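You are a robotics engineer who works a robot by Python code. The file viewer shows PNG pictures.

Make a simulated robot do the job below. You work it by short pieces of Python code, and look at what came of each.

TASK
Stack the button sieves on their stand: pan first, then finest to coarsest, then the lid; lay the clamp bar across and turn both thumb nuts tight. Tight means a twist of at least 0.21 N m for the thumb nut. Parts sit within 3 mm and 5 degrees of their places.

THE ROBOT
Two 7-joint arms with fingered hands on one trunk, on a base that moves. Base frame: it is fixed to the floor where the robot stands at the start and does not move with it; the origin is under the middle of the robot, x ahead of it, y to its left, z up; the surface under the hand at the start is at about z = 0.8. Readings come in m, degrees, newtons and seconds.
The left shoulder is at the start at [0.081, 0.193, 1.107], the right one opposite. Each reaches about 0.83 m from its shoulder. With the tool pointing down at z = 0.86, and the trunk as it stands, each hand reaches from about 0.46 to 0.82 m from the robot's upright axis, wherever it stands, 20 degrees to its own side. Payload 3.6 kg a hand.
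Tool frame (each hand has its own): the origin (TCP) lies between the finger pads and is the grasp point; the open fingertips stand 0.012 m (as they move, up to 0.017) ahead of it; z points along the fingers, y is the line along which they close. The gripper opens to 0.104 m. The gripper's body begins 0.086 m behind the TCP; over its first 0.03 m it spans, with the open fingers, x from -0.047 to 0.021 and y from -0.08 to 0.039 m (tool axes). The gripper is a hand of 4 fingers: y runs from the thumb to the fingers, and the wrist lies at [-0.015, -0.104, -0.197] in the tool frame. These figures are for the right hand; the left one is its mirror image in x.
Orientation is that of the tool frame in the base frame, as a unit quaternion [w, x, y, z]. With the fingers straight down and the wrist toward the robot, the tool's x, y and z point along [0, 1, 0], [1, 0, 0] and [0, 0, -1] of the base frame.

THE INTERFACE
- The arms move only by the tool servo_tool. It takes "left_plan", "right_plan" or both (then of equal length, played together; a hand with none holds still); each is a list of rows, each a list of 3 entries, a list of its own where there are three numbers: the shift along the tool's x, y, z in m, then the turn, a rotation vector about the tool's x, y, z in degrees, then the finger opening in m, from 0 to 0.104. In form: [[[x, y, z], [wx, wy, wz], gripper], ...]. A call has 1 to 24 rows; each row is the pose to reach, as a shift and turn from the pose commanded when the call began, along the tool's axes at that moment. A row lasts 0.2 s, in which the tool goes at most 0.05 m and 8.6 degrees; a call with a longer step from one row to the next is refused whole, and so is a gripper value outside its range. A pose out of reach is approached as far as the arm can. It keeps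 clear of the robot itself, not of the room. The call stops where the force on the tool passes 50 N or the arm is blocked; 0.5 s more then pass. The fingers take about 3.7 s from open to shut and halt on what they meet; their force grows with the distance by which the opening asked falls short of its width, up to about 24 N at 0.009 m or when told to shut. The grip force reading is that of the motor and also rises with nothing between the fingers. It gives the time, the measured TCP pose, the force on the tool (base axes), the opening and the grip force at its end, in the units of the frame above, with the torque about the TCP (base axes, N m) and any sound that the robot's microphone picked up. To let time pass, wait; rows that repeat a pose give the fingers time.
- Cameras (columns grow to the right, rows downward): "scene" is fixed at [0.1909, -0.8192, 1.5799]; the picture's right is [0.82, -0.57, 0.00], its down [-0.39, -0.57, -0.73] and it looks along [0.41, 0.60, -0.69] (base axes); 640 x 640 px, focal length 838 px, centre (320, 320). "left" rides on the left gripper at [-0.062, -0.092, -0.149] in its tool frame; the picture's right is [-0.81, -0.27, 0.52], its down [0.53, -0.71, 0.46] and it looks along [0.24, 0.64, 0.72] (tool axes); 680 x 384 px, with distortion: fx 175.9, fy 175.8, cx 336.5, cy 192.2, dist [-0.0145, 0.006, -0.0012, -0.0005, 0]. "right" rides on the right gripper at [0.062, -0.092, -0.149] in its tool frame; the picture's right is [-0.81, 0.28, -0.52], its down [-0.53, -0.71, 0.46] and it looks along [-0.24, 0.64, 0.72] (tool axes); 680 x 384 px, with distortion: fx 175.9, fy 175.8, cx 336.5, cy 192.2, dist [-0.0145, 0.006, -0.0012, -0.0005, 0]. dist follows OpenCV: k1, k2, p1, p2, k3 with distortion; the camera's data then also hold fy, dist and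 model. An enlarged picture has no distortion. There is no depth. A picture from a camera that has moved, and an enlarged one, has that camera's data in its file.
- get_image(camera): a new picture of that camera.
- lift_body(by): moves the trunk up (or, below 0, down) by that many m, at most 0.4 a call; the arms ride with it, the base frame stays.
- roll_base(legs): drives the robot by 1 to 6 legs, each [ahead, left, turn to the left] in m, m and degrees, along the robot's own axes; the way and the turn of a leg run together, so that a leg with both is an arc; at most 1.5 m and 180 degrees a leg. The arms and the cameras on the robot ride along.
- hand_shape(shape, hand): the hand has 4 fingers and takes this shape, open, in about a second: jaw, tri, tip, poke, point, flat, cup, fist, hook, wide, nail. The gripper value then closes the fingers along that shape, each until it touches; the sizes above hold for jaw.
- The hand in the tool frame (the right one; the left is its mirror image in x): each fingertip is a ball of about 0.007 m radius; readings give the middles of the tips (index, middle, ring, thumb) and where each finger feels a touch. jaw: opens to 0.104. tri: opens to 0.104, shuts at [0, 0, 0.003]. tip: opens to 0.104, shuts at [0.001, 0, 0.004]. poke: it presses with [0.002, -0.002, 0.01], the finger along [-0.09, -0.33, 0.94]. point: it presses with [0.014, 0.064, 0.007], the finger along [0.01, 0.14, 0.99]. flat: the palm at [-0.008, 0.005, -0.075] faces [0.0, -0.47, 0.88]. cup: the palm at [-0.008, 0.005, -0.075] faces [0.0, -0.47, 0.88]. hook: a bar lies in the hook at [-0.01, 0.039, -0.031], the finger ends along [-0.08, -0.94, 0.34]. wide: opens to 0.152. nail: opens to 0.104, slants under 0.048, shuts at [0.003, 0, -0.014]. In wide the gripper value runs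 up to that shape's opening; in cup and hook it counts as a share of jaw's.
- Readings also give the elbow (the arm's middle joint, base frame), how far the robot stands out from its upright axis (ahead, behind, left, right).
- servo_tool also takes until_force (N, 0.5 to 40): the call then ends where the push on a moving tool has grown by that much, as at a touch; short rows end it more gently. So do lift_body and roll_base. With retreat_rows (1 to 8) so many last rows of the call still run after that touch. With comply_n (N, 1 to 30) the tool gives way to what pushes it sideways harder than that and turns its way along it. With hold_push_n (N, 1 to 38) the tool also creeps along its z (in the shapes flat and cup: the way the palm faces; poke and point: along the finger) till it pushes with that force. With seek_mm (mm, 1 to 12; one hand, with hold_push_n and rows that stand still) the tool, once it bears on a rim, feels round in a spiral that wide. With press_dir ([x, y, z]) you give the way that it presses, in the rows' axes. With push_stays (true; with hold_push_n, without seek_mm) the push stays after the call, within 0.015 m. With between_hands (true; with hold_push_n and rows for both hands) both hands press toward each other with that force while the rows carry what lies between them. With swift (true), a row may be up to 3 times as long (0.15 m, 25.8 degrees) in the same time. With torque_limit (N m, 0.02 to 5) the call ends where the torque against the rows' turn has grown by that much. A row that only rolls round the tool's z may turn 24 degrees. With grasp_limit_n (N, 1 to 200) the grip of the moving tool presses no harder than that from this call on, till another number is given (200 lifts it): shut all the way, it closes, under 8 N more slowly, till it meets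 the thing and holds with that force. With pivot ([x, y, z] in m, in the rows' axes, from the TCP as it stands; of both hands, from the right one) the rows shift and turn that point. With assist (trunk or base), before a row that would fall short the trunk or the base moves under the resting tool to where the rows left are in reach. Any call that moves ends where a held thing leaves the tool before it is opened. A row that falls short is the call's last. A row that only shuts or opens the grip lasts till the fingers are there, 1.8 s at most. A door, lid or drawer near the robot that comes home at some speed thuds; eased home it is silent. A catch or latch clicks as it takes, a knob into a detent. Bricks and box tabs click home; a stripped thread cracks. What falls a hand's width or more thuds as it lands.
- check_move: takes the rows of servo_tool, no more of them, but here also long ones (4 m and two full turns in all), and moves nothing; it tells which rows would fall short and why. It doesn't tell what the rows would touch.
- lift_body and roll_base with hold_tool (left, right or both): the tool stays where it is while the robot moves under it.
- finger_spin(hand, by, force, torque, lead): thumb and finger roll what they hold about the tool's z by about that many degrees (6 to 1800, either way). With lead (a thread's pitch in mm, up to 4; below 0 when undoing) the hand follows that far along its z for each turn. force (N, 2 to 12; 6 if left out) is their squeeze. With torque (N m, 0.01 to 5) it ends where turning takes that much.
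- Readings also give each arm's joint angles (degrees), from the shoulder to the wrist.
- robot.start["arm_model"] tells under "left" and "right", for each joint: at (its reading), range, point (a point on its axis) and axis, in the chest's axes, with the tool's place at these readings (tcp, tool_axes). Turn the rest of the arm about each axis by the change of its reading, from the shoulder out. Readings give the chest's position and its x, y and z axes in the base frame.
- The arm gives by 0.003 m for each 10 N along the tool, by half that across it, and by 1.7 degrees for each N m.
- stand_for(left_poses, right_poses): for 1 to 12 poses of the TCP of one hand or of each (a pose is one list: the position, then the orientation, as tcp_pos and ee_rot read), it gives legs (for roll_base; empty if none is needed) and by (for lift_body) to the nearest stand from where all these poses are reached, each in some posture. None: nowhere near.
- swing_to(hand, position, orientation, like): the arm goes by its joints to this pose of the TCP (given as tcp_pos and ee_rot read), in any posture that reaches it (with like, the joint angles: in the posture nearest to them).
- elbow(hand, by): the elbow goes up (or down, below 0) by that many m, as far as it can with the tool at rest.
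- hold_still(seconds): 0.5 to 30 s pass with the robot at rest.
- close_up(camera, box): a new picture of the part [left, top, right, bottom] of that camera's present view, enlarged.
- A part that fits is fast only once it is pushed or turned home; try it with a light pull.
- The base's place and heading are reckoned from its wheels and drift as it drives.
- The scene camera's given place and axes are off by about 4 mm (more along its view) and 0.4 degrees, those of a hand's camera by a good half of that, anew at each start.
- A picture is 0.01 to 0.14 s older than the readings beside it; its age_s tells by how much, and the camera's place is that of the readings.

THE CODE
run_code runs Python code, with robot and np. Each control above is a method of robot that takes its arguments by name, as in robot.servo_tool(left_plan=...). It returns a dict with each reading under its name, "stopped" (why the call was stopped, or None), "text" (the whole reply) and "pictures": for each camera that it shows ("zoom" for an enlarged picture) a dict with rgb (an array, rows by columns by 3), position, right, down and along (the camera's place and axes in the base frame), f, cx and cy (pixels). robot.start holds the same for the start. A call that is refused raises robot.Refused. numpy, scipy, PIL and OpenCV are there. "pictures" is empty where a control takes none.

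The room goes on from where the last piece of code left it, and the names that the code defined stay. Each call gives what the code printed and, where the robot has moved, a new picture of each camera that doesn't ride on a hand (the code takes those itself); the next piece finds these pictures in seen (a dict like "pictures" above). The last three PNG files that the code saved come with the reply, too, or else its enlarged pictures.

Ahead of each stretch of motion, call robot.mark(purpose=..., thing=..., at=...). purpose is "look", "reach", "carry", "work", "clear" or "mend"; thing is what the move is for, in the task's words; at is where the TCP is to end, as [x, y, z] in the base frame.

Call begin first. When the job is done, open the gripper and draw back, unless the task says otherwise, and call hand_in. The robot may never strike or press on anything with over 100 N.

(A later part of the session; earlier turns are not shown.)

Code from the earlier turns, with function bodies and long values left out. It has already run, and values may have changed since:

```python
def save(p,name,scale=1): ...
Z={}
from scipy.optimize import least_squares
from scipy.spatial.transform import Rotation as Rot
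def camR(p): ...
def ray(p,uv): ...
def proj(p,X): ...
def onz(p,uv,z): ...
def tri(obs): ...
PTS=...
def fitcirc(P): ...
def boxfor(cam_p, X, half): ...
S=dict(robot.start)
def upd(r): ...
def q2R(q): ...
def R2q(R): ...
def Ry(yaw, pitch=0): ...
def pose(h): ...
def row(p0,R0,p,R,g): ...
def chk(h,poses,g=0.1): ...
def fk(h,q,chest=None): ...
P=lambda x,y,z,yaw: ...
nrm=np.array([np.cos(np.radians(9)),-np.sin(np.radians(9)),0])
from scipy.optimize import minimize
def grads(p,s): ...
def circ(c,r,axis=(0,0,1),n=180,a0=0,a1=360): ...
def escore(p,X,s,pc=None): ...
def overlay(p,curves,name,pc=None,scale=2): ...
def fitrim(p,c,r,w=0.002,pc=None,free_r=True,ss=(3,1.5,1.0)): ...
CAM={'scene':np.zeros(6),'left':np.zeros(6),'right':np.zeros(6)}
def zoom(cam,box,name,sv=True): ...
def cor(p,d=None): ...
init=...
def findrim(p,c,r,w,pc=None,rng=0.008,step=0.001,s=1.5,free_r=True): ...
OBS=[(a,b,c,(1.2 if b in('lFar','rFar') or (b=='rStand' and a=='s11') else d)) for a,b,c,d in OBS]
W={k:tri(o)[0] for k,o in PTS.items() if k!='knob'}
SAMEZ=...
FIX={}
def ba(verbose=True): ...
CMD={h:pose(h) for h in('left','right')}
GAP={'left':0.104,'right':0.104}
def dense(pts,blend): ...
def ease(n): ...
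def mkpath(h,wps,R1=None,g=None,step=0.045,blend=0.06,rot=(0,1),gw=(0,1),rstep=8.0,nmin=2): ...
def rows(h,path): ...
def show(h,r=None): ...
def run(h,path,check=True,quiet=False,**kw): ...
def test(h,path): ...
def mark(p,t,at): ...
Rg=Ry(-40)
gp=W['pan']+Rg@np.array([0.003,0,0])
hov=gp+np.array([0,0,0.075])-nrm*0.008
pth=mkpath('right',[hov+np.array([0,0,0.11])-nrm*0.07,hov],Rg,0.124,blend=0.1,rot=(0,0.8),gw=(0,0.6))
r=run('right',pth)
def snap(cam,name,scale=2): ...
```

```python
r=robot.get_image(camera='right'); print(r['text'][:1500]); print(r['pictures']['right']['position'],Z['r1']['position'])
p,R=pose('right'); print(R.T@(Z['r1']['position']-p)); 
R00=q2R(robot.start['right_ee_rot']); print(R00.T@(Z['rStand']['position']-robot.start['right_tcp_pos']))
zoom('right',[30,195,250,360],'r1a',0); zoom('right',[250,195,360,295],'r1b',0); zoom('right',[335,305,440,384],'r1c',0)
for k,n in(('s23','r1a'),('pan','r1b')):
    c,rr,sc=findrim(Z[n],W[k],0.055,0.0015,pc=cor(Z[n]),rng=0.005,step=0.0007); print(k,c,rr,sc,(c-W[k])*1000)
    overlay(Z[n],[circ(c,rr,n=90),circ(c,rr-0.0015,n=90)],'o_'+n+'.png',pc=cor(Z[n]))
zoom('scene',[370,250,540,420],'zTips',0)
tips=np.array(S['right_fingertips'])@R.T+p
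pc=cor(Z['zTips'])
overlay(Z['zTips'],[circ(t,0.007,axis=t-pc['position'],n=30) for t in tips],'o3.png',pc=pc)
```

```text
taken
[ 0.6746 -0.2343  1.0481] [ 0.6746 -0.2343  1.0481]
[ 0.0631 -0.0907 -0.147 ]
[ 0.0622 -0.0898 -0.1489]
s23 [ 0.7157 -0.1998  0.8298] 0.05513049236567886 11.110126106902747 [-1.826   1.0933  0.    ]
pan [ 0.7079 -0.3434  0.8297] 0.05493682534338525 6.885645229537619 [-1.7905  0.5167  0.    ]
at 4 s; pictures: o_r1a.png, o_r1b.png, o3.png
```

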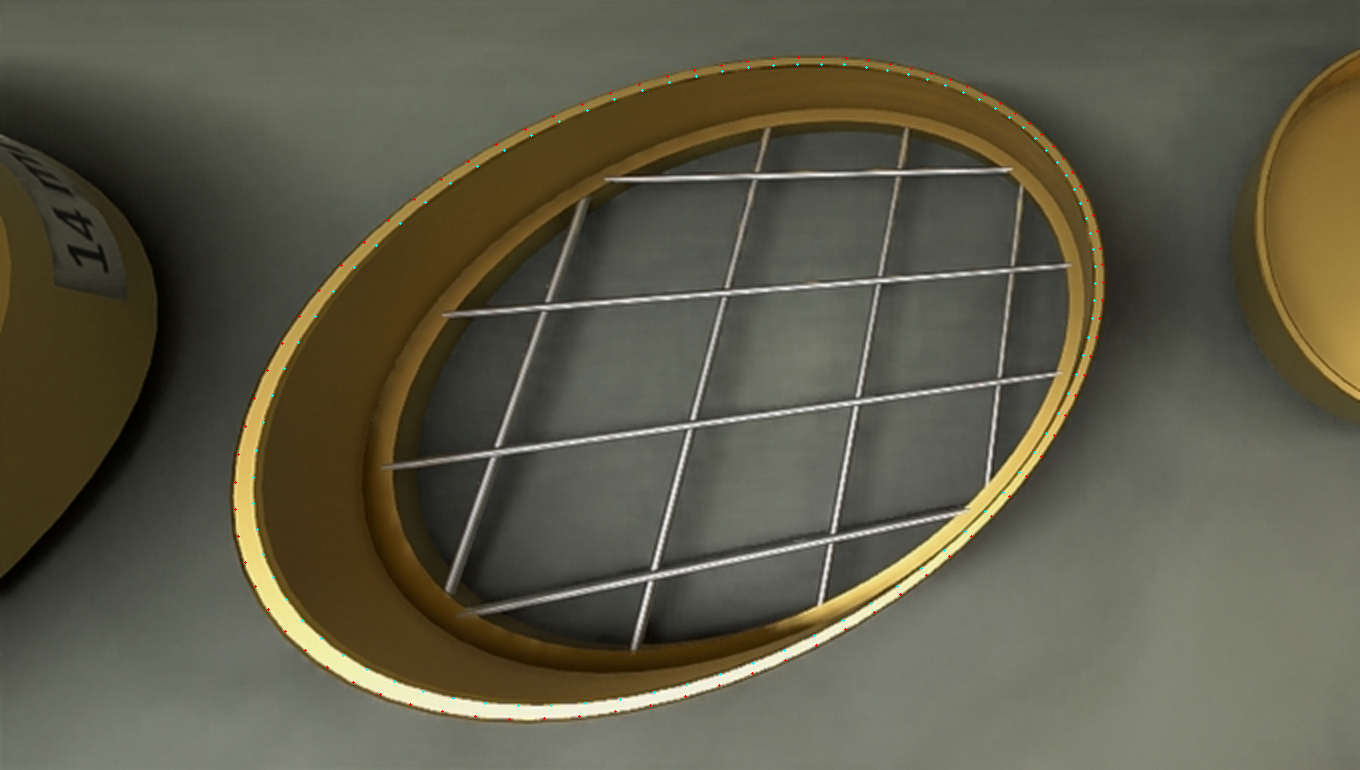

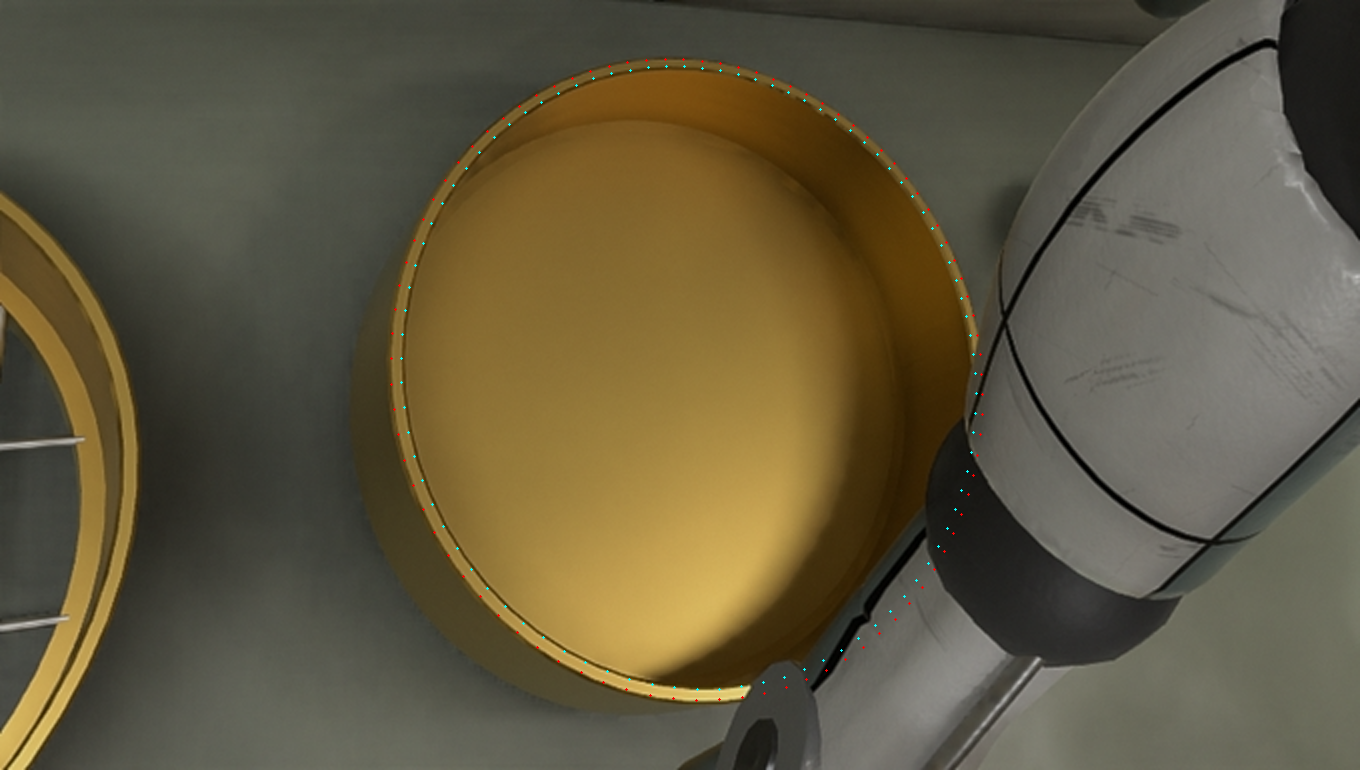

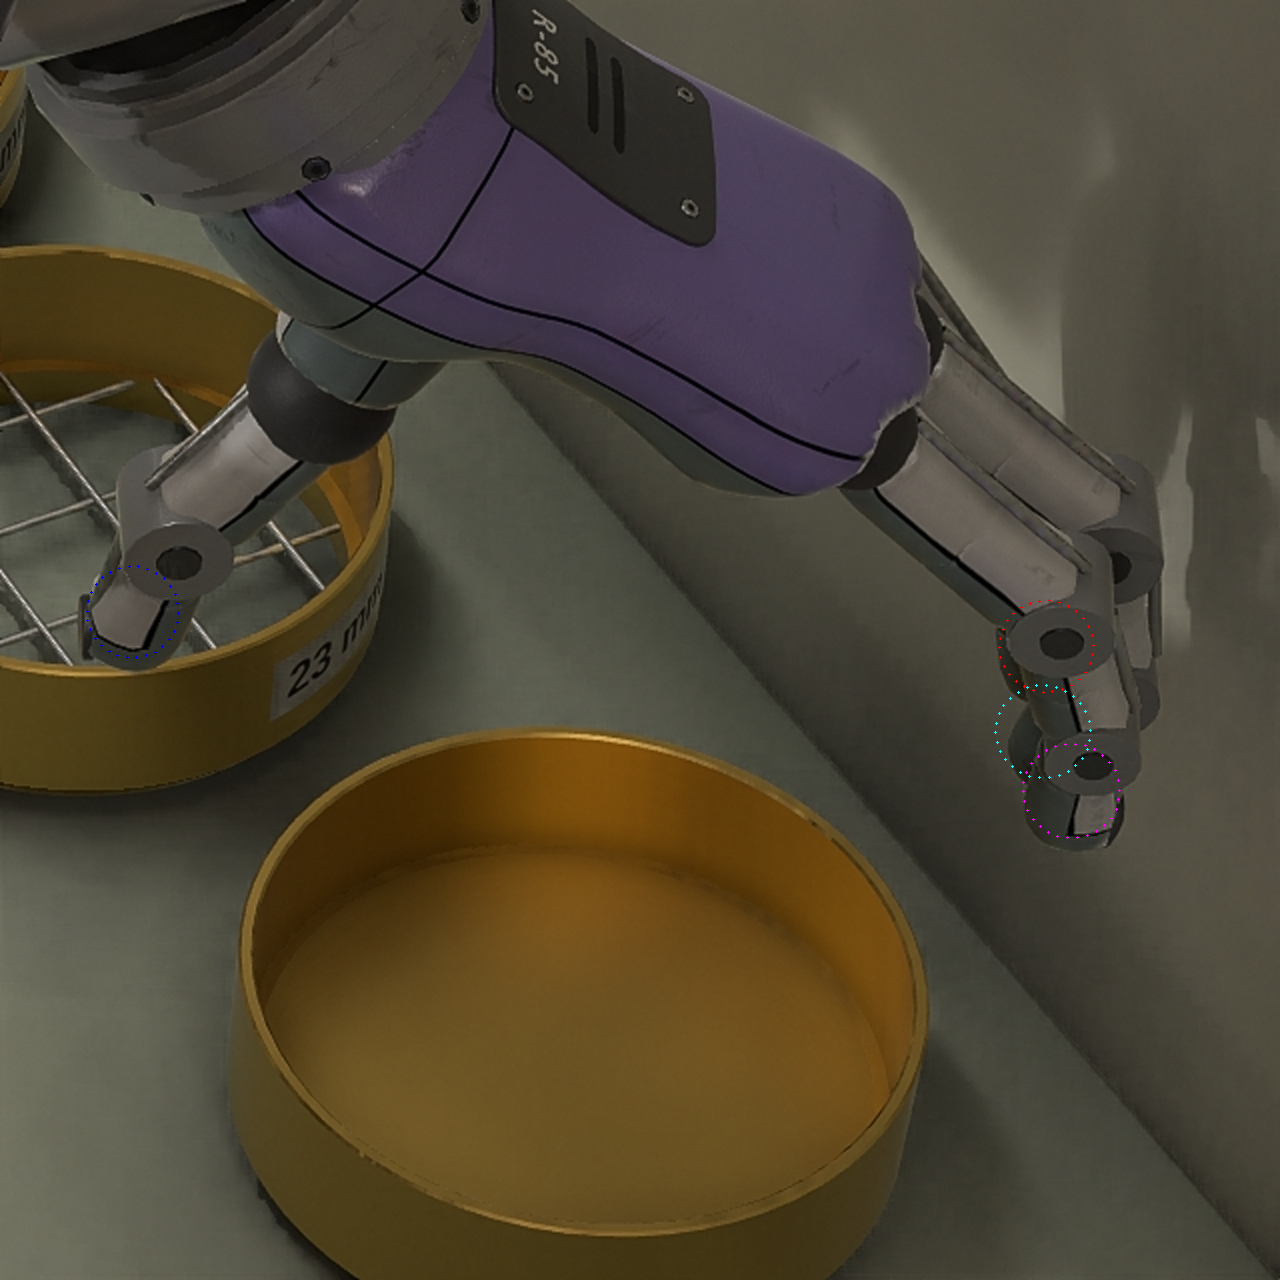

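```python
print(S['left_tcp_pos'],S['left_ee_rot'],robot.start['left_tcp_pos'],S['robot x, y, heading'],S['left_joint angles'])
for n in('lStand','l1'): print(Z[n]['position'],Z[n]['right'],Z[n]['along'])
print(fk('right',S['right_joint angles'])[0],S['right_tcp_pos'],CMD['right'][0])
Rct={'right':q2R(robot.start['right_ee_rot']).T@camR(Z['rStand']),'left':q2R(robot.start['left_ee_rot']).T@camR(Z['lStand'])}
print(Rct['right'].T)
Rt=camR(Z['r1'])@Rct['right'].T
print(Rot.from_matrix(Rt@CMD['right'][1].T).as_rotvec(degrees=True), Z['r1']['position']-Rt@np.array([0.062,-0.092,-0.149]))
print(S['text'])
for k,n in(('s23','r1a'),('pan','r1b')):
    c,rr,sc=findrim(Z[n],W[k],0.055,0.0015,pc=cor(Z[n]),rng=0.003,step=0.0007); OBS.append((k,n,proj(cor(Z[n]),c)[0],1.5))
ba()
```

```text
[0.4838, -0.0245, 1.1552] [0.0, 0.707, 0.707, -0.001] [0.4838, -0.0245, 1.1551] [-0.0017, -0.0026, 0.2] [138.3, 13.4, -61.1, 98.4, 71.4, -115.2, 75.6]
[ 0.3928 -0.0859  1.3039] [-0.2727 -0.812  -0.5159] [ 0.6438  0.2444 -0.725 ]
[ 0.3927 -0.0859  1.304 ] [-0.2726 -0.8119 -0.5161] [ 0.6439  0.2445 -0.7249]
[ 0.7035 -0.3384  0.9009] [0.7036, -0.3403, 0.9007] [ 0.7037 -0.3403  0.898 ]
[[-0.811   0.273  -0.5175]
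 [-0.5314 -0.7137  0.4564]
 [-0.2448  0.6451  0.7238]]
[0.3694 0.2457 0.1746] [ 0.7049 -0.3399  0.8983]
t: 4.0
left_tcp_pos: [0.4838, -0.0245, 1.1552]
left_ee_rot: [0.0, 0.707, 0.707, -0.001]
left_contact_force: [0.3, -0.5, -1.0]
left_torque: [-0.02, -0.01, 0.01]
left_finger_gap: 0.1038
left_grip_force: 0.1
left_shape: jaw
left_fingertips: [[-0.0063, 0.0584, 0.0033], [0.0106, 0.0587, 0.0039], [0.0273, 0.0593, 0.0001], [-0.0002, -0.0592, 0.0017]]
left_joint angles: [138.3, 13.4, -61.1, 98.4, 71.4, -115.2, 75.6]
left_elbow: [0.373, 0.2395, 1.2032]
right_tcp_pos: [0.7036, -0.3403, 0.9007]
right_ee_rot: [-0.002, 0.906, 0.424, 0.0]
right_contact_force: [0.0, -0.2, 0.1]
right_torque: [-0.01, 0.03, 0.01]
right_finger_gap: 0.1228
right_grip_force: 0.1
right_shape: wide
right_fingertips: [[0.0069, 0.0696, -0.0028], [-0.0106, 0.068, -0.0018], [-0.027, 0.0703, -0.0061], [0.0, -0.0698, -0.0037]]
right_joint angles: [-42.0, 143.9, 56.4, 63.3, 76.1, -60.3, 74.8]
right_elbow: [0.3426, -0.3587, 1.1619]
right joints allow a turn about the tool's z of: [10.0, -80.0]
trunk travel left (down, up): [-0.338, 0.198]
robot x, y, heading: [-0.0017, -0.0026, 0.2]
stands out: [0.771, 0.276, 0.307, 0.431]
chest position: [0.0636, 0.0006, 1.1165]
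chest axes: [[0.8451, 0.0, -0.5345], [0.0, 1.0, 0.0], [0.5345, 0.0, 0.8451]]
scene [-0.9007 -1.2365  1.9257] [-0.1969  0.1599 -0.0772]
left [0.1464 0.2264 0.5082] [-0.0979  0.1553  0.0964]
right [ 0.1873 -0.7408  0.0306] [ 0.2856 -0.0952 -0.1353]
bolt_nl [ 0.3824 -0.1314  0.8112] [1.1 1.3 1.6]
bolt_fl [ 0.4814 -0.1471  0.8112] [1.1 1.2 1.6]
bolt_fr [ 0.4555 -0.3114  0.8112] [1.  1.  1.6]
bolt_nr [ 0.3567 -0.2958  0.8113] [1.  1.  1.6]
rodR_top [ 0.4079 -0.293   0.9935] [0.9 1.  1.3]
rodL_top [ 0.4299 -0.15    0.9935] [1.  1.2 1.3]
holeL [ 0.5835 -0.174   0.8209] [1.1 1.2 1.7]
holeR [ 0.5612 -0.3167  0.8209] [1.  1.  1.7]
nutL [ 0.4296 -0.0044  0.8108] [1.2 1.8 1.9]
nutR [ 0.7168 -0.4543  0.8108] [1.1 0.9 1.9]
s18 [ 0.3899 -0.406   0.8315] [0.9 1.  1.7]
s11 [ 0.5322 -0.4117  0.8315] [0.9 0.9 1.7]
s14 [ 0.7371 -0.0679  0.8315] [1.3 1.4 1.7]
s23 [ 0.7163 -0.2     0.8315] [1.1 1.1 1.7]
pan [ 0.7086 -0.3425  0.8314] [1.  0.9 1.7]
lid [ 0.5487 -0.0508  0.8202] [1.2 1.4 1.8]
ring [ 0.4189 -0.2214  0.8149] [1.  1.1 1.7]
at 4 s; pictures: none, as the robot has not moved
```

```python
Mr=np.array([[0.2732,-0.8112,0.5171],[-0.7146,-0.531,-0.4554],[0.644,-0.2451,-0.7247]]).T
Ml=np.array([[-0.2732,-0.8112,-0.5171],[-0.7146,0.531,-0.4554],[0.644,0.2451,-0.7247]]).T
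orth=lambda M:(lambda U,S_,V:U@V)(*np.linalg.svd(M))
Rs=q2R([0,0.707,0.707,-0.0007])
Rct={'right':Rs.T@orth(Mr),'left':Rs.T@orth(Ml)}; Pct={'right':np.array([0.062,-0.0917,-0.149]),'left':np.array([-0.062,-0.0917,-0.149])}
def tpose(h,p=None):
    p=p or robot.get_image(camera=h)['pictures'][h]
    Rt=camR(p)@Rct[h].T; return p['position']-Rt@Pct[h],Rt
def act(h):
    p,R=tpose(h); print('   actual',p,'err mm',((p-CMD[h][0])*1000).round(1),'rot',Rot.from_matrix(R@CMD[h][1].T).as_rotvec(degrees=True).round(2)); return p,R
CMD['right']=(CMD['right'][0]+[0.0016,0.0004,0],CMD['right'][1]); CMD['left']=(tpose('left')[0],CMD['left'][1])
act('right')
gp=W['pan']+Rg@np.array([0.003,0,0]); gp[2]=0.8225
mark('reach','pan',gp)
pth=mkpath('right',[gp+[0,0,0.04],gp],step=0.02,blend=0.02)
r=run('right',pth); act('right')
zoom('scene',[370,280,540,450],'zG'); snap('right','r2')
```

```text
actual [ 0.7047 -0.3398  0.8984] err mm [-0.6  0.1  0.4] rot [0.31 0.27 0.21]
t 5.7 stopped: None | tcp [ 0.7099 -0.3396  0.8249] err mm [-0.7  0.6  2.4] rot err [0.21 0.1  0.16] F [0.1, 0.6, -0.1] T [-0.01, -0.01, -0.01] gap 0.1228 grip 0.1
   elbow [0.3576, -0.3412, 1.1191] q [-50.9, 147.0, 54.7, 57.3, 73.9, -52.8, 78.2] chest [0.0637, 0.0007, 1.1164]
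    {"right joints allow a turn about the tool's z of": [0.0, -70.0]}
   actual [ 0.7099 -0.34    0.8228] err mm [-0.7  0.3  0.3] rot [0.13 0.22 0.2 ]
at 6 s; pictures: scene, zG.png, r2.png
```

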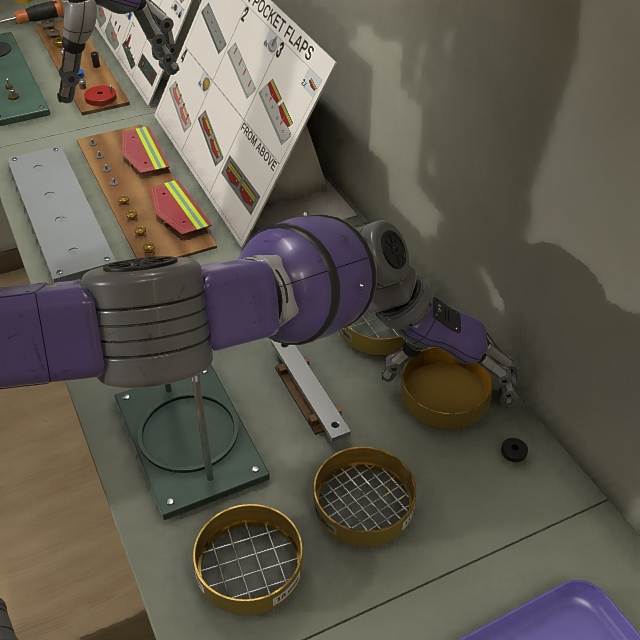

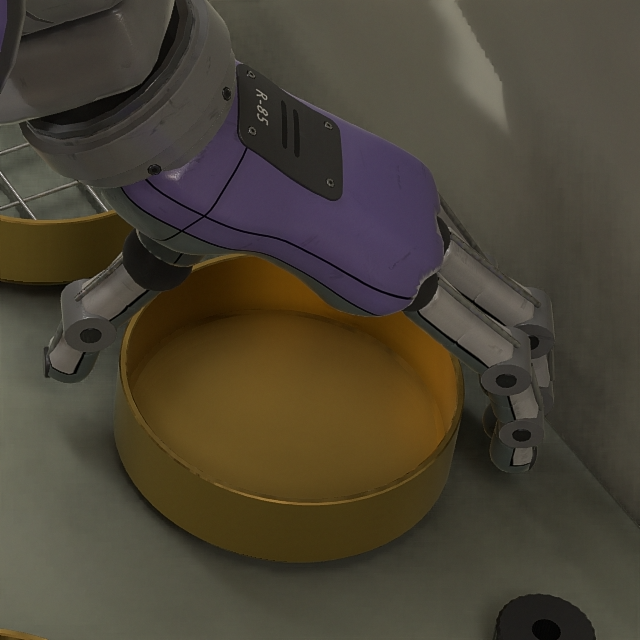

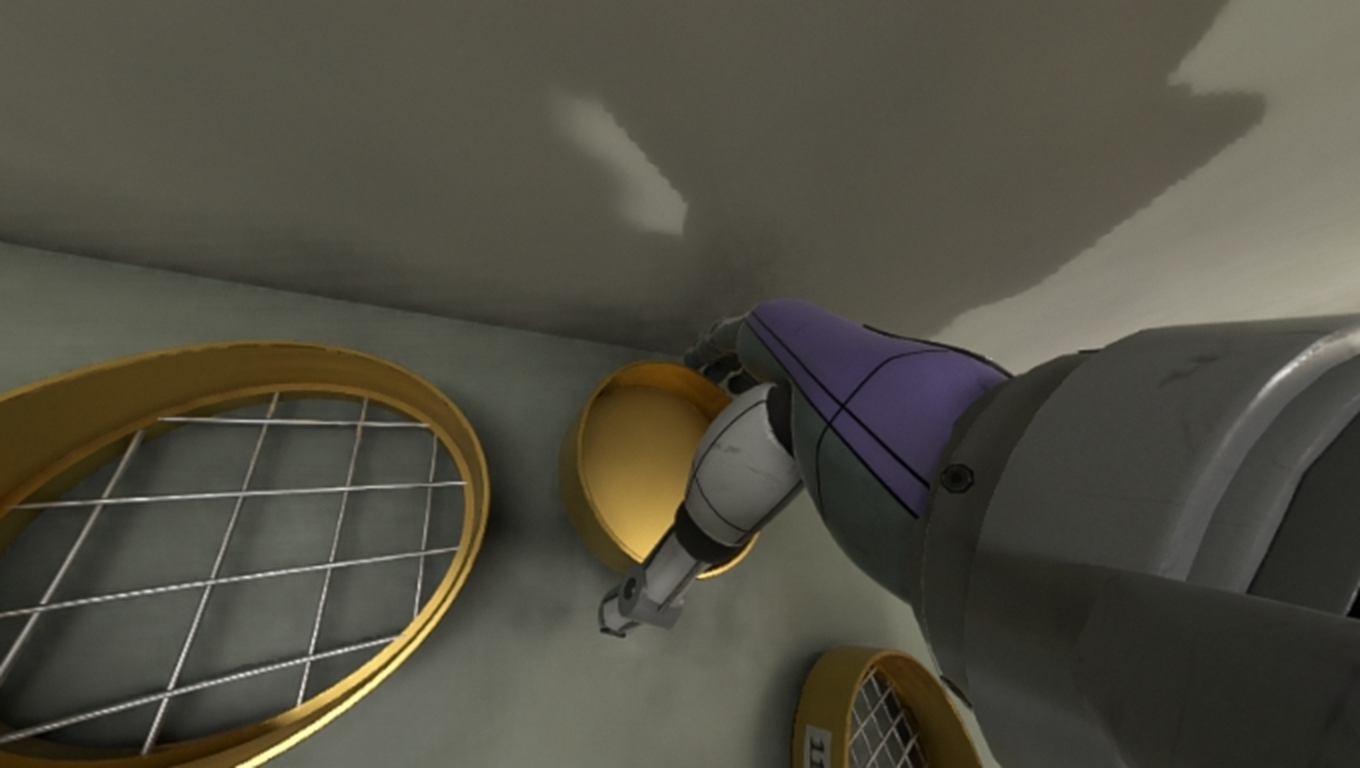

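```python
zoom('right',[265,170,395,300],'r2b',0)
c,rr,sc=findrim(Z['r2b'],W['pan'],0.055,0.0015,pc=cor(Z['r2b']),rng=0.003,step=0.0005); print(c,rr,sc,(c-W['pan'])*1000)
OBS.append(('pan','r2b',proj(cor(Z['r2b']),c)[0],1.5))
def grip(h,g,**kw):
    return run(h,[(CMD[h][0],CMD[h][1],g)],check=False,**kw)
r=grip('right',0.09,grasp_limit_n=15); print(S['right_fingertips']); act('right')
def fit5(pics,c,axis=(0,0,1),r=0.055,w=0.0015,rng=0.004,zr=0.003):
    pcs=[cor(p) for p in pics]; axis=np.array(axis,float)
    def sc(x,s,n=120):
        ax=axis+np.array([x[3],x[4],0])/55; cc=x[:3]/1000
        return sum(escore(p,circ(cc,r,ax,n),s,pc)+escore(p,circ(cc,r-w,ax,n),s,pc) for p,pc in zip(pics,pcs))
    g=np.arange(-rng,rng+1e-6,0.001)*1000; gz=np.arange(-zr,zr+1e-6,0.001)*1000
    x0=np.r_[np.array(c)*1000,0,0]
    cand=sorted(((sc(x0+[a,b,d,0,0],2.5,48),a,b,d) for a in g for b in g for d in gz),reverse=True)[:4]; best=None
    for cd in cand:
        x=x0+[*cd[1:],0,0]
        for s in(2.5,1.5,0.8):
            o=minimize(lambda x:-sc(x,s),x,method='Nelder-Mead',options=dict(initial_simplex=np.vstack([x,x+np.eye(5)*0.3*s]),xatol=0.03,fatol=1e-3)); x=o.x
        if best is None or o.fun<best.fun: best=o
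    x=best.x; ax=axis+np.array([x[3],x[4],0])/55
    return x[:3]/1000,ax/np.linalg.norm(ax),-best.fun
zoom('right',[265,170,395,300],'r3b',0); zoom('scene',[380,310,530,460],'zG',0)
import time; t=time.time()
c,ax,sc=fit5([Z['r3b'],Z['zG']],W['pan']); print(c,ax,sc,time.time()-t)
p,R=tpose('right'); print('in tool',R.T@(c-p),R.T@ax)
for n in('r3b','zG'): overlay(Z[n],[circ(c,0.055,ax,90),circ(c,0.0535,ax,90),circ(c-0.028*ax,0.055,ax,90)],'o_'+n+'.png',pc=cor(Z[n]))
```

```text
[ 0.7073 -0.3434  0.8314] 0.05515444859880972 5.830570044083604 [-1.2775 -0.8777  0.    ]
t 6.8 stopped: None | tcp [ 0.7106 -0.3385  0.826 ] err mm [0.  1.7 3.5] rot err [ 0.15 -0.06  0.16] F [-0.6, 0.7, 2.3] T [0.03, 0.11, 0.0] gap 0.1094 grip 7.8
   elbow [0.3532, -0.3418, 1.121] q [-50.7, 147.0, 54.7, 57.5, 73.9, -52.9, 78.3] chest [0.0633, 0.0009, 1.1165]
    {'left_mean force': [-0.05, 0.26, 0.13], 'right_mean force': [0.05, -0.32, 1.71], 'right_touch': [[0.0057, 0.0534, -0.0084], [-0.0111, 0.0547, 0.0031], [-0.0254, 0.0504, 0.0002], [0.0002, -0.0534, -0.0088]], "right joints allow a turn about the tool's z of": [0.0, -70.0]}
[[0.0056, 0.0614, 0.0018], [-0.0118, 0.0596, 0.0029], [-0.0268, 0.0566, 0.0], [0.0003, -0.0607, 0.001]]
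   actual [ 0.7103 -0.3389  0.8253] err mm [-0.2  1.4  2.8] rot [0.17 0.07 0.16]
[ 0.7064 -0.3422  0.832 ] [ 0.0075 -0.0065  1.    ] 10.36661667315522 1.7406063079833984
in tool [-0.005  -0.0009 -0.0066] [ 0.0013  0.007  -1.    ]
at 7 s; pictures: scene, o_r3b.png, o_zG.png
```

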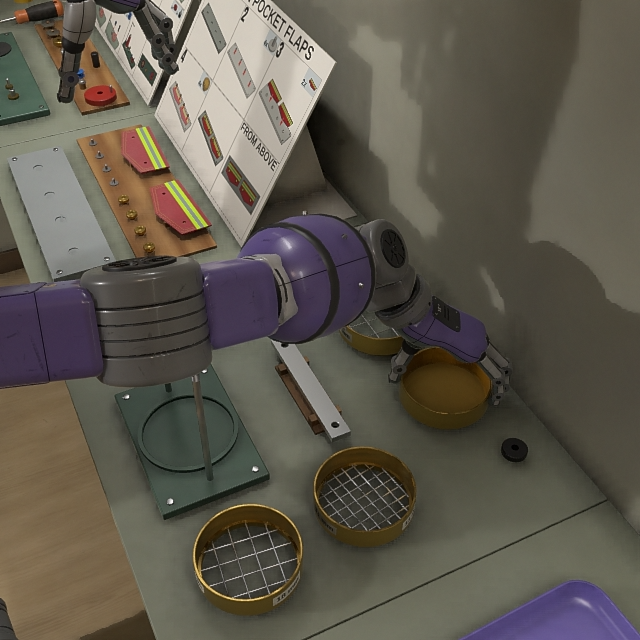

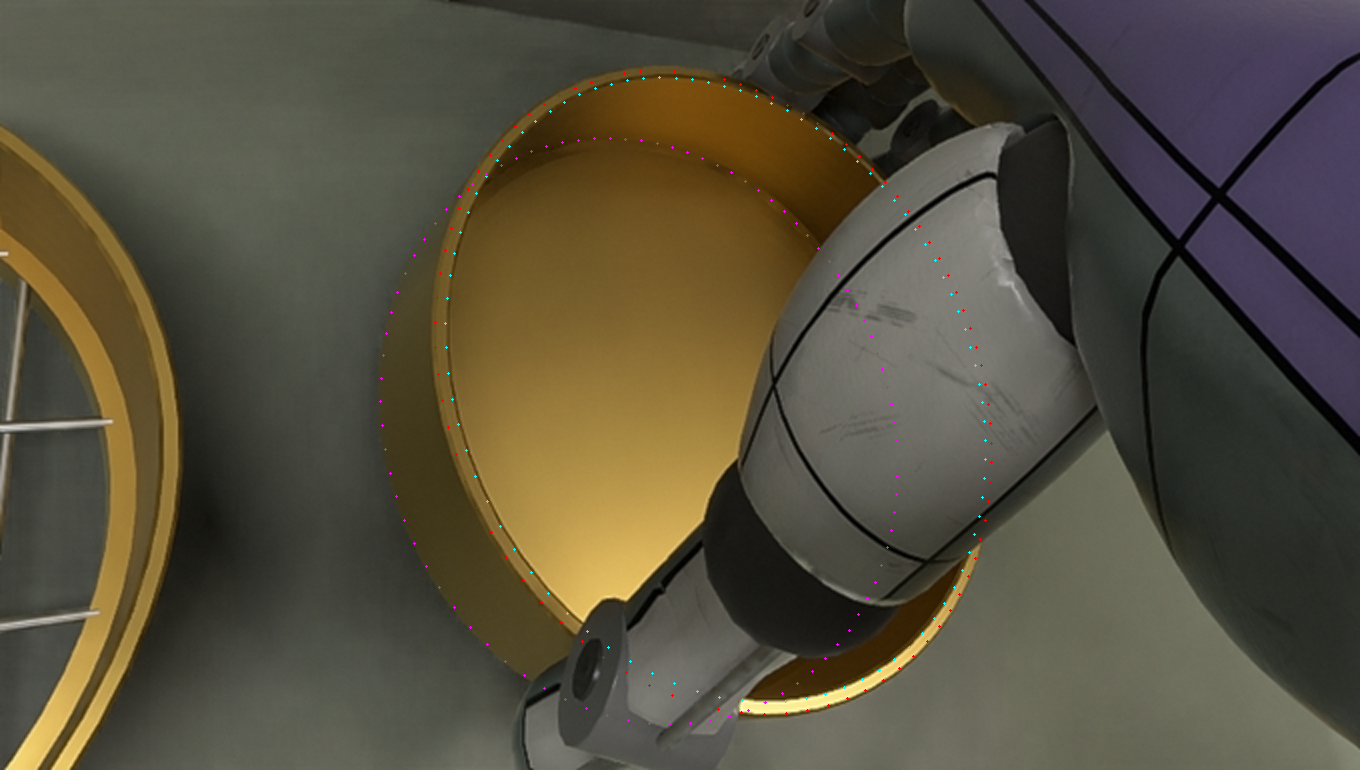

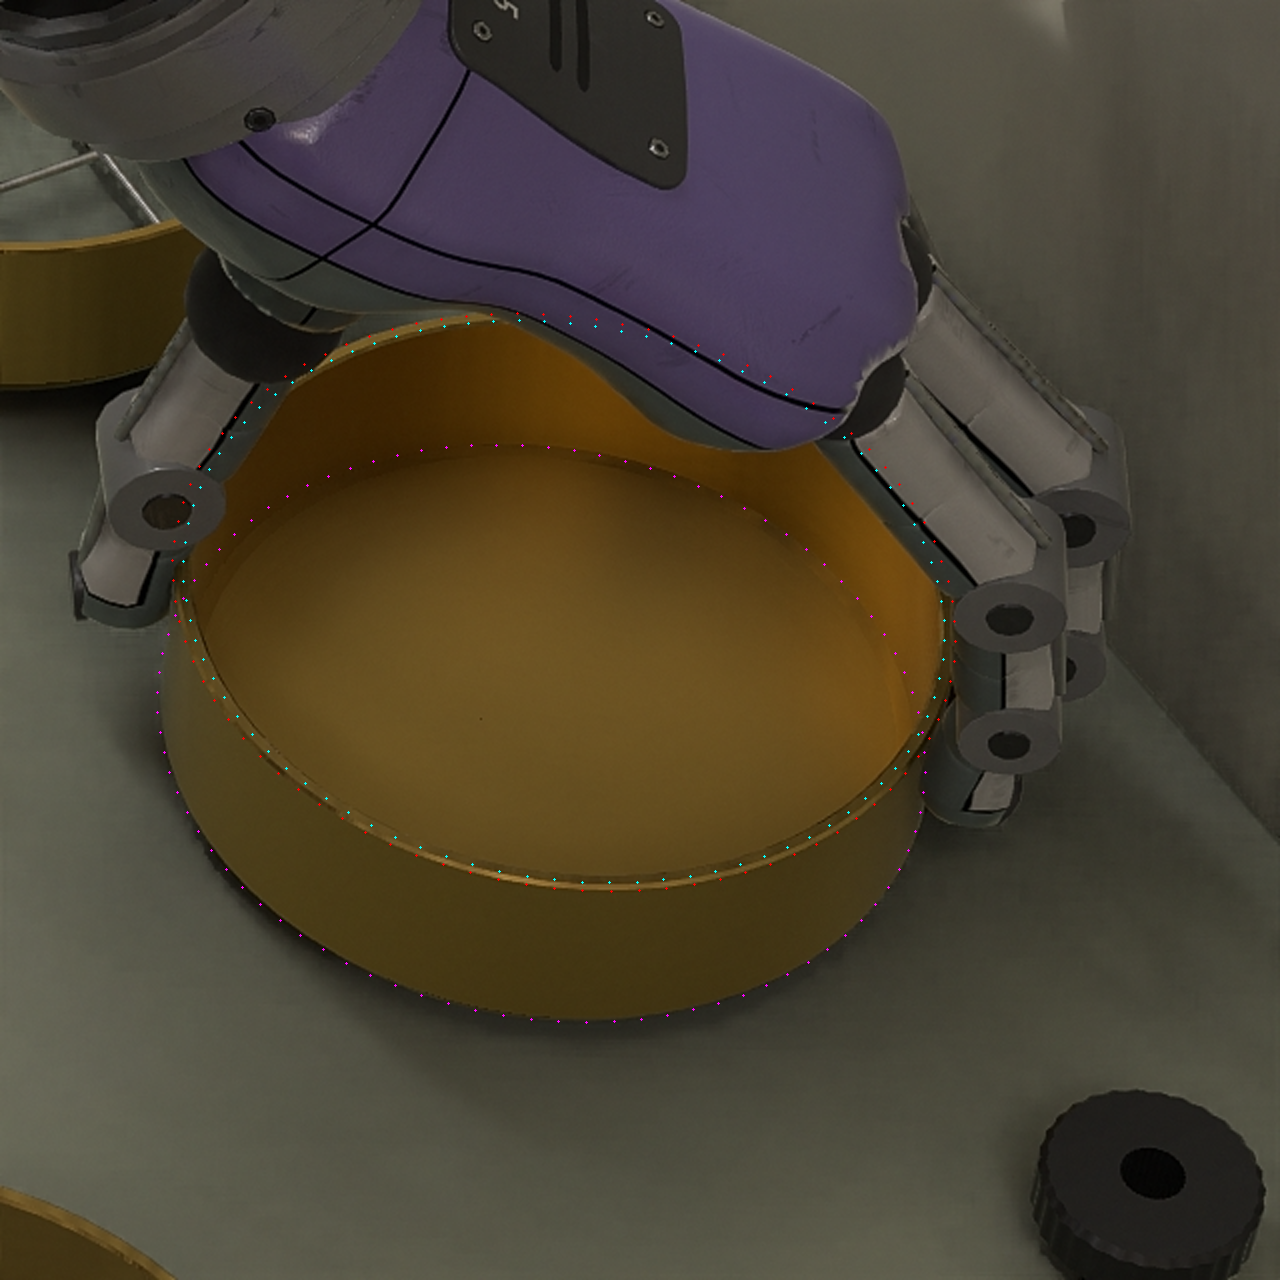

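```python
Z['zG3']=Z['zG']
W['pan2']=c.copy()
for n in('r3b','zG3'):
    cc,rr,sc=fitrim(Z[n],c,0.055,0.0015,pc=cor(Z[n]),ss=(1.5,0.8)); print(cc,rr); OBS.append(('pan2',n,proj(cor(Z[n]),cc)[0],1.0))
FIX['pan2']=(p+R@np.array([-0.0048,0,-0.0086]),np.array([0.0008,0.0008,0.0005]))
ba()
for o in ([('zStand',(33,179)),('lStand',(151,341)),('rStand',(116.5,218.5))],[('zStand',(375,64)),('lStand',(45,153)),('rStand',(258.5,130))],[('zStand',(585,458)),('lStand',(355,62)),('rStand',(425,259))]):
    print(tri([(cor(Z[n]),uv) for n,uv in o]))
for w in (0.0035,0.004,0.0045,0.005,0.0055):
    print(w,findrim(Z['zStand'],W['ring'],0.0535+w,w,pc=cor(Z['zStand']),rng=0.002))
cc,rr,_=findrim(Z['zStand'],W['ring'],0.0585,0.005,pc=cor(Z['zStand']),rng=0.002)
for n in('zStand','lStand'): overlay(Z[n],[circ(cc,rr,n=90),circ(cc,rr-0.005,n=90),circ(cc-[0,0,0.005],rr-0.005,n=90)],'o_'+n+'.png',pc=cor(Z[n]))
```

```text
[ 0.7067 -0.3427  0.832 ] 0.055303412923030565
[ 0.7062 -0.3419  0.832 ] 0.05506375056568876
scene [-0.7587 -1.8117  2.2142] [-0.1727  0.1957 -0.088 ]
left [ 0.0538 -0.7682  0.3561] [-0.0401  0.1808  0.081 ]
right [ 0.8091 -1.5358 -0.0171] [ 0.299  -0.0317 -0.1236]
bolt_nl [ 0.3833 -0.1321  0.8129] [0.9 1.  1. ]
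bolt_fl [ 0.4821 -0.1478  0.8129] [0.8 1.  1. ]
bolt_fr [ 0.4562 -0.3119  0.8129] [0.7 0.8 1. ]
bolt_nr [ 0.3575 -0.2962  0.8129] [0.8 0.8 1. ]
rodR_top [ 0.4087 -0.2934  0.9947] [0.7 0.8 0.8]
rodL_top [ 0.4307 -0.1506  0.9948] [0.8 0.9 0.9]
holeL [ 0.5841 -0.1747  0.8227] [0.8 0.9 0.9]
holeR [ 0.5617 -0.3172  0.8227] [0.7 0.7 0.9]
nutL [ 0.4304 -0.0057  0.8127] [1.  1.4 1.1]
nutR [ 0.717  -0.4547  0.8127] [0.9 0.7 1.1]
s18 [ 0.3906 -0.4065  0.8335] [0.7 0.8 0.8]
s11 [ 0.5327 -0.4122  0.8335] [0.7 0.7 0.8]
s14 [ 0.7373 -0.069   0.8335] [1.  1.  0.8]
s23 [ 0.7165 -0.2009  0.8335] [0.8 0.8 0.8]
pan [ 0.7087 -0.3432  0.8334] [0.7 0.7 0.7]
lid [ 0.5493 -0.0519  0.822 ] [0.9 1.1 1.1]
ring [ 0.4197 -0.222   0.8166] [0.8 0.9 1. ]
pan2 [ 0.7068 -0.3424  0.8338] [0.6 0.6 0.5]
(array([ 0.3731, -0.1198,  0.8108]), [np.float64(0.5), np.float64(0.5), np.float64(0.2)])
(array([ 0.4955, -0.1382,  0.8106]), [np.float64(0.1), np.float64(0.5), np.float64(0.4)])
(array([ 0.4662, -0.3246,  0.8105]), [np.float64(0.3), np.float64(0.3), np.float64(0.5)])
0.0035 (array([ 0.419 , -0.2238,  0.8166]), np.float64(0.056575561730533803), np.float64(4.232619170637001))
0.004 (array([ 0.4196, -0.2222,  0.8166]), np.float64(0.057736784111653665), np.float64(5.286453278324512))
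0.0045 (array([ 0.4196, -0.2221,  0.8166]), np.float64(0.05803060133051675), np.float64(6.140928616673623))
0.005 (array([ 0.4197, -0.222 ,  0.8166]), np.float64(0.058311004087673625), np.float64(5.43361369436289))
0.0055 (array([ 0.42  , -0.2216,  0.8166]), np.float64(0.0585916083370799), np.float64(4.784573877908677))
at 7 s; pictures: o_zStand.png, o_lStand.png
```

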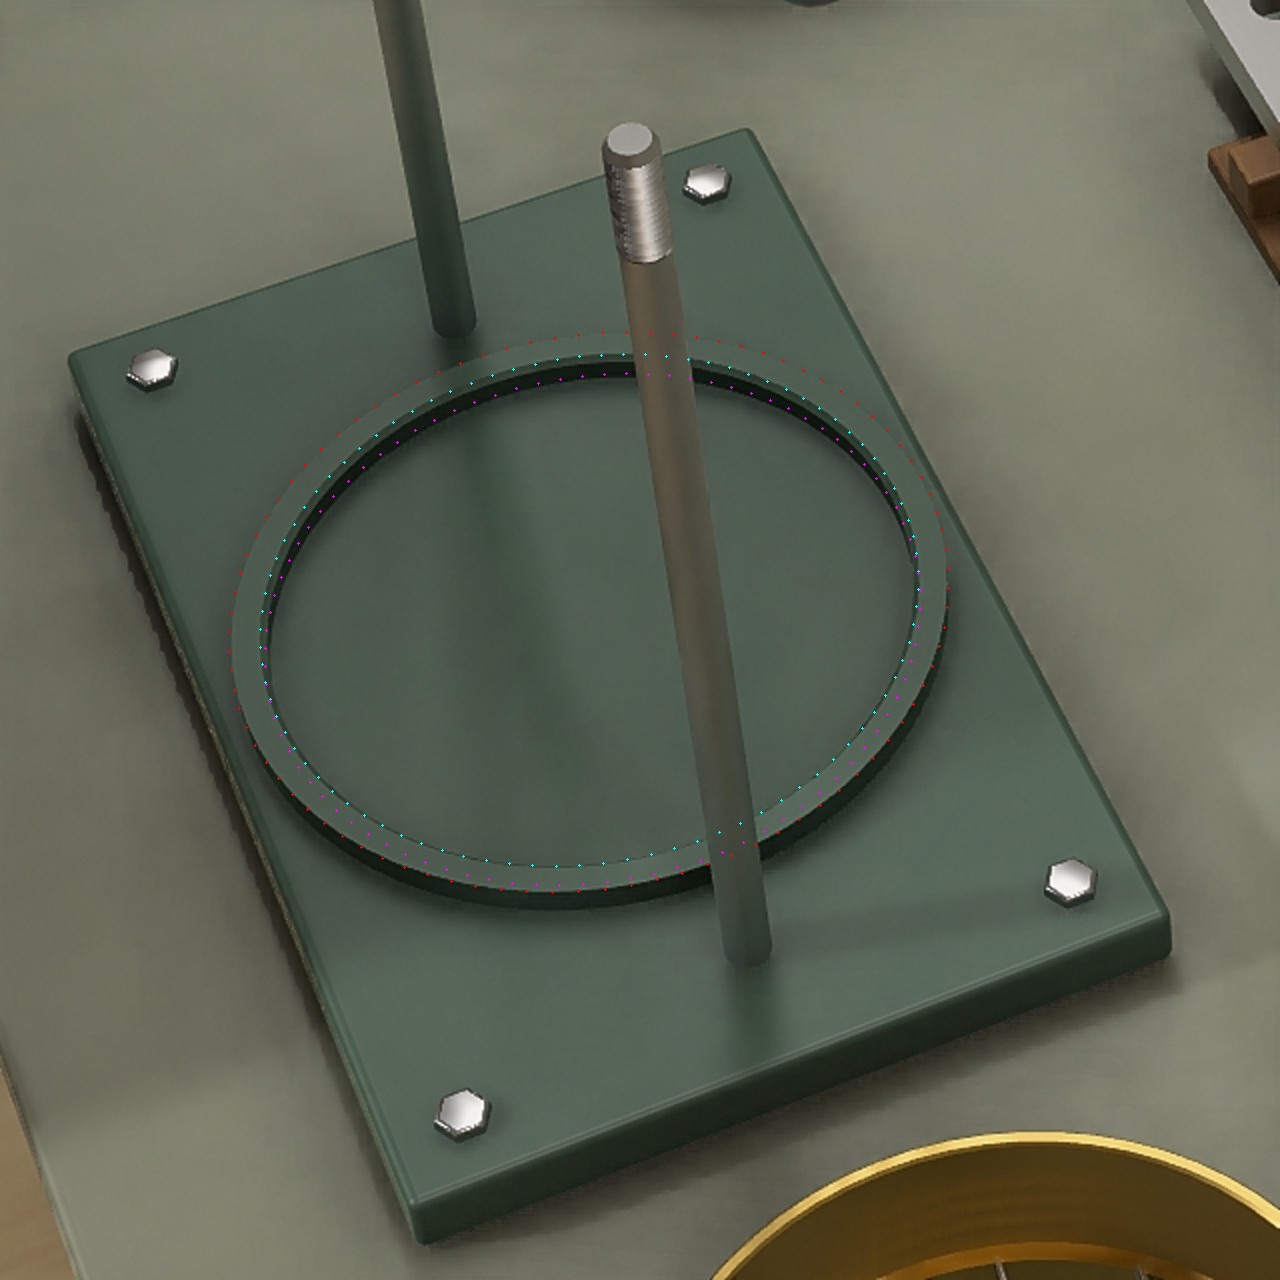

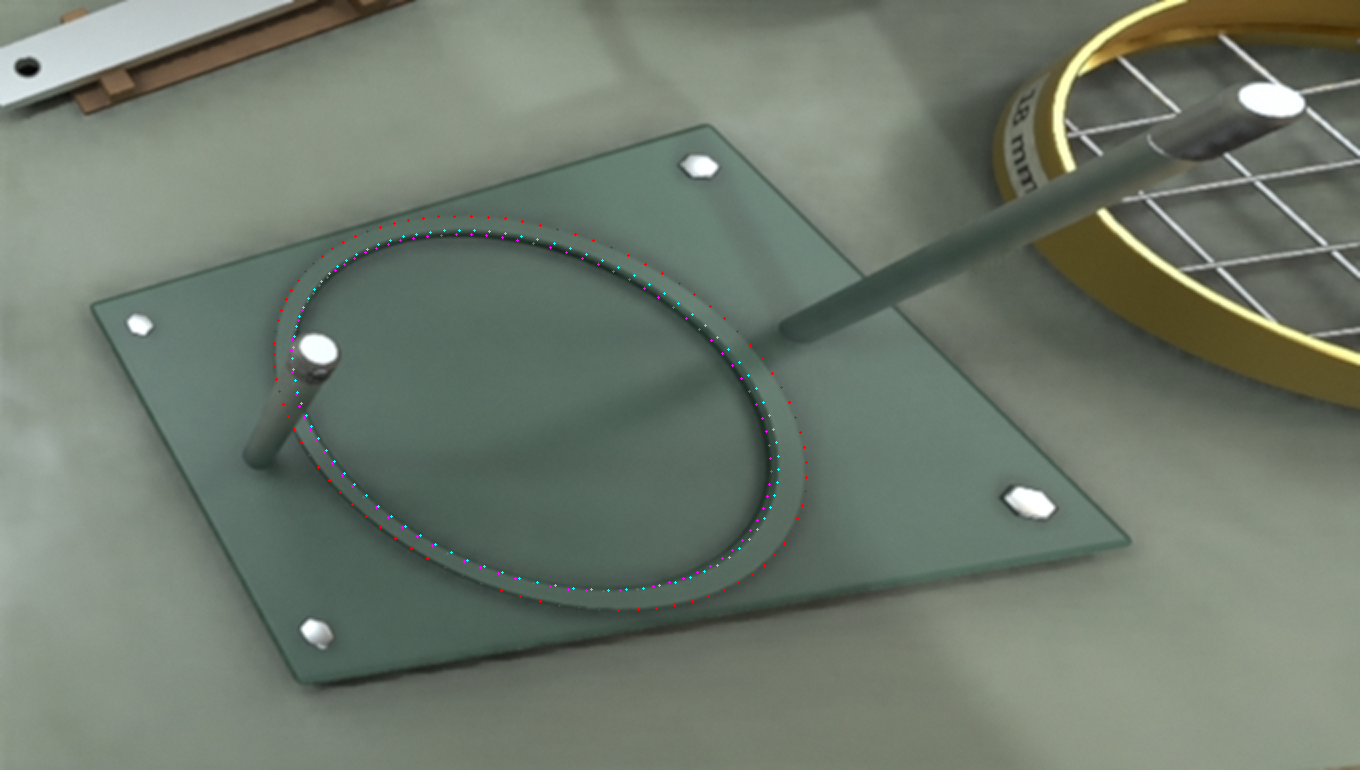

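```python
C0=W['ring'].copy()
Rp=Ry(-33); inh=np.array([-0.0048,0,-0.0086])
top=np.array([C0[0],C0[1],0.8448]); tp=top-Rp@inh
over=np.r_[tp[:2],1.04]
p0=CMD['right'][0]
pth=mkpath('right',[p0+[-0.002,0,0.06],np.r_[(p0*0.55+over*0.45)[:2],1.045],over],Rp,step=0.04,blend=0.07,rot=(0.15,0.9))
test('right',pth+[(np.r_[tp[:2],z],Rp,0.09) for z in (1.0,0.96,0.92,0.88,tp[2])])
mark('carry','pan',tp)
r=run('right',pth); act('right')
def zoomat(cam,X,half,name,sv=False):
    raw=robot.get_image(camera=cam)['pictures'][cam]; raw['cam']=cam; pc=cor(raw)
    X=np.array(X); pts=np.vstack([circ(X+[0,0,0.005],half,n=24),circ(X-[0,0,0.6*half],half,n=24)])
    uv=proj(pc,pts)
    if 'dist' in raw:
        xy=(uv-[raw['cx'],raw['cy']])/raw['f']; r2=(xy**2).sum(1)[:,None]; uv=xy*(1+raw['dist'][0]*r2+raw['dist'][1]*r2**2)*raw['f']+[raw['cx'],raw['cy']]
    H,Wd=raw['rgb'].shape[:2]
    return zoom(cam,[max(0,uv[:,0].min()),max(0,uv[:,1].min()),min(Wd,uv[:,0].max()),min(H,uv[:,1].max())],name,sv)
NP=[0]
def measure_held(h,inh,cams=('scene','right'),hw=0.028,ov=True,extra=()):
    p,R=tpose(h); c0=p+R@inh; NP[0]+=1
    pics=[zoomat(c,c0,0.066,'%s_%d'%(c,NP[0])) for c in cams]
    c,ax,sc=fit5(pics,c0,rng=0.003,zr=0.002)
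    print('held centre',c,'tilt deg',np.degrees(ax[:2]).round(2),'in tool',R.T@(c-p),round(sc,1))
    for q in pics:
        cc,rr,s1=fitrim(q,c,0.055,0.0015,pc=cor(q),ss=(1.5,0.8),free_r=False); print('  ',q['cam'],((cc-c)*1000).round(1),round(s1,1))
        if ov: overlay(q,[circ(c,0.055,ax,90),circ(c,0.0535,ax,90),circ(c-hw*ax,0.055,ax,90)]+list(extra),'o_%s.png'%q['cam'],pc=cor(q))
    return c,ax,R.T@(c-p)
c,ax,inh=measure_held('right',inh)
```

```text
19 rows: every row is in reach
right fingertips at the last pose, as now bent (base frame): [[0.477, -0.246, 0.836], [0.466, -0.26, 0.834], [0.454, -0.271, 0.837], [0.371, -0.185, 0.836]]
t 8.2 stopped: stopped in row 4 (right hand): the held thing left the tool; the commanded pose is now the measured one | tcp [ 0.6786 -0.3279  0.9203] err mm [ 256.2 -110.  -119.7] rot err [ 0.11 -0.2  -6.59] F [-0.1, 0.6, 0.1] T [0.0, 0.03, -0.01] gap 0.0909 grip 0.1
   elbow [0.3247, -0.3774, 1.1756] q [-37.8, 139.6, 56.6, 74.1, 72.9, -64.0, 79.7] chest [0.0654, 0.0002, 1.1172]
    {"right joints allow a turn about the tool's z of": [20.0, -90.0], 'stopped in row 4 (right hand)': 'the held thing left the tool; the commanded pose is now the measured one'}
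   actual [ 0.6791 -0.3289  0.919 ] err mm [ 0.5 -1.  -1.3] rot [ 0.16 -0.12 -6.34]
held centre [ 0.678  -0.3283  0.9286] tilt deg [-1.54 -2.06] in tool [-0.0003 -0.0012 -0.0096] 5.3
   scene [2.1 0.6 0. ] 2.8
   right [0.3 1.  0. ] 2.3
at 8 s; pictures: scene, o_scene.png, o_right.png
```

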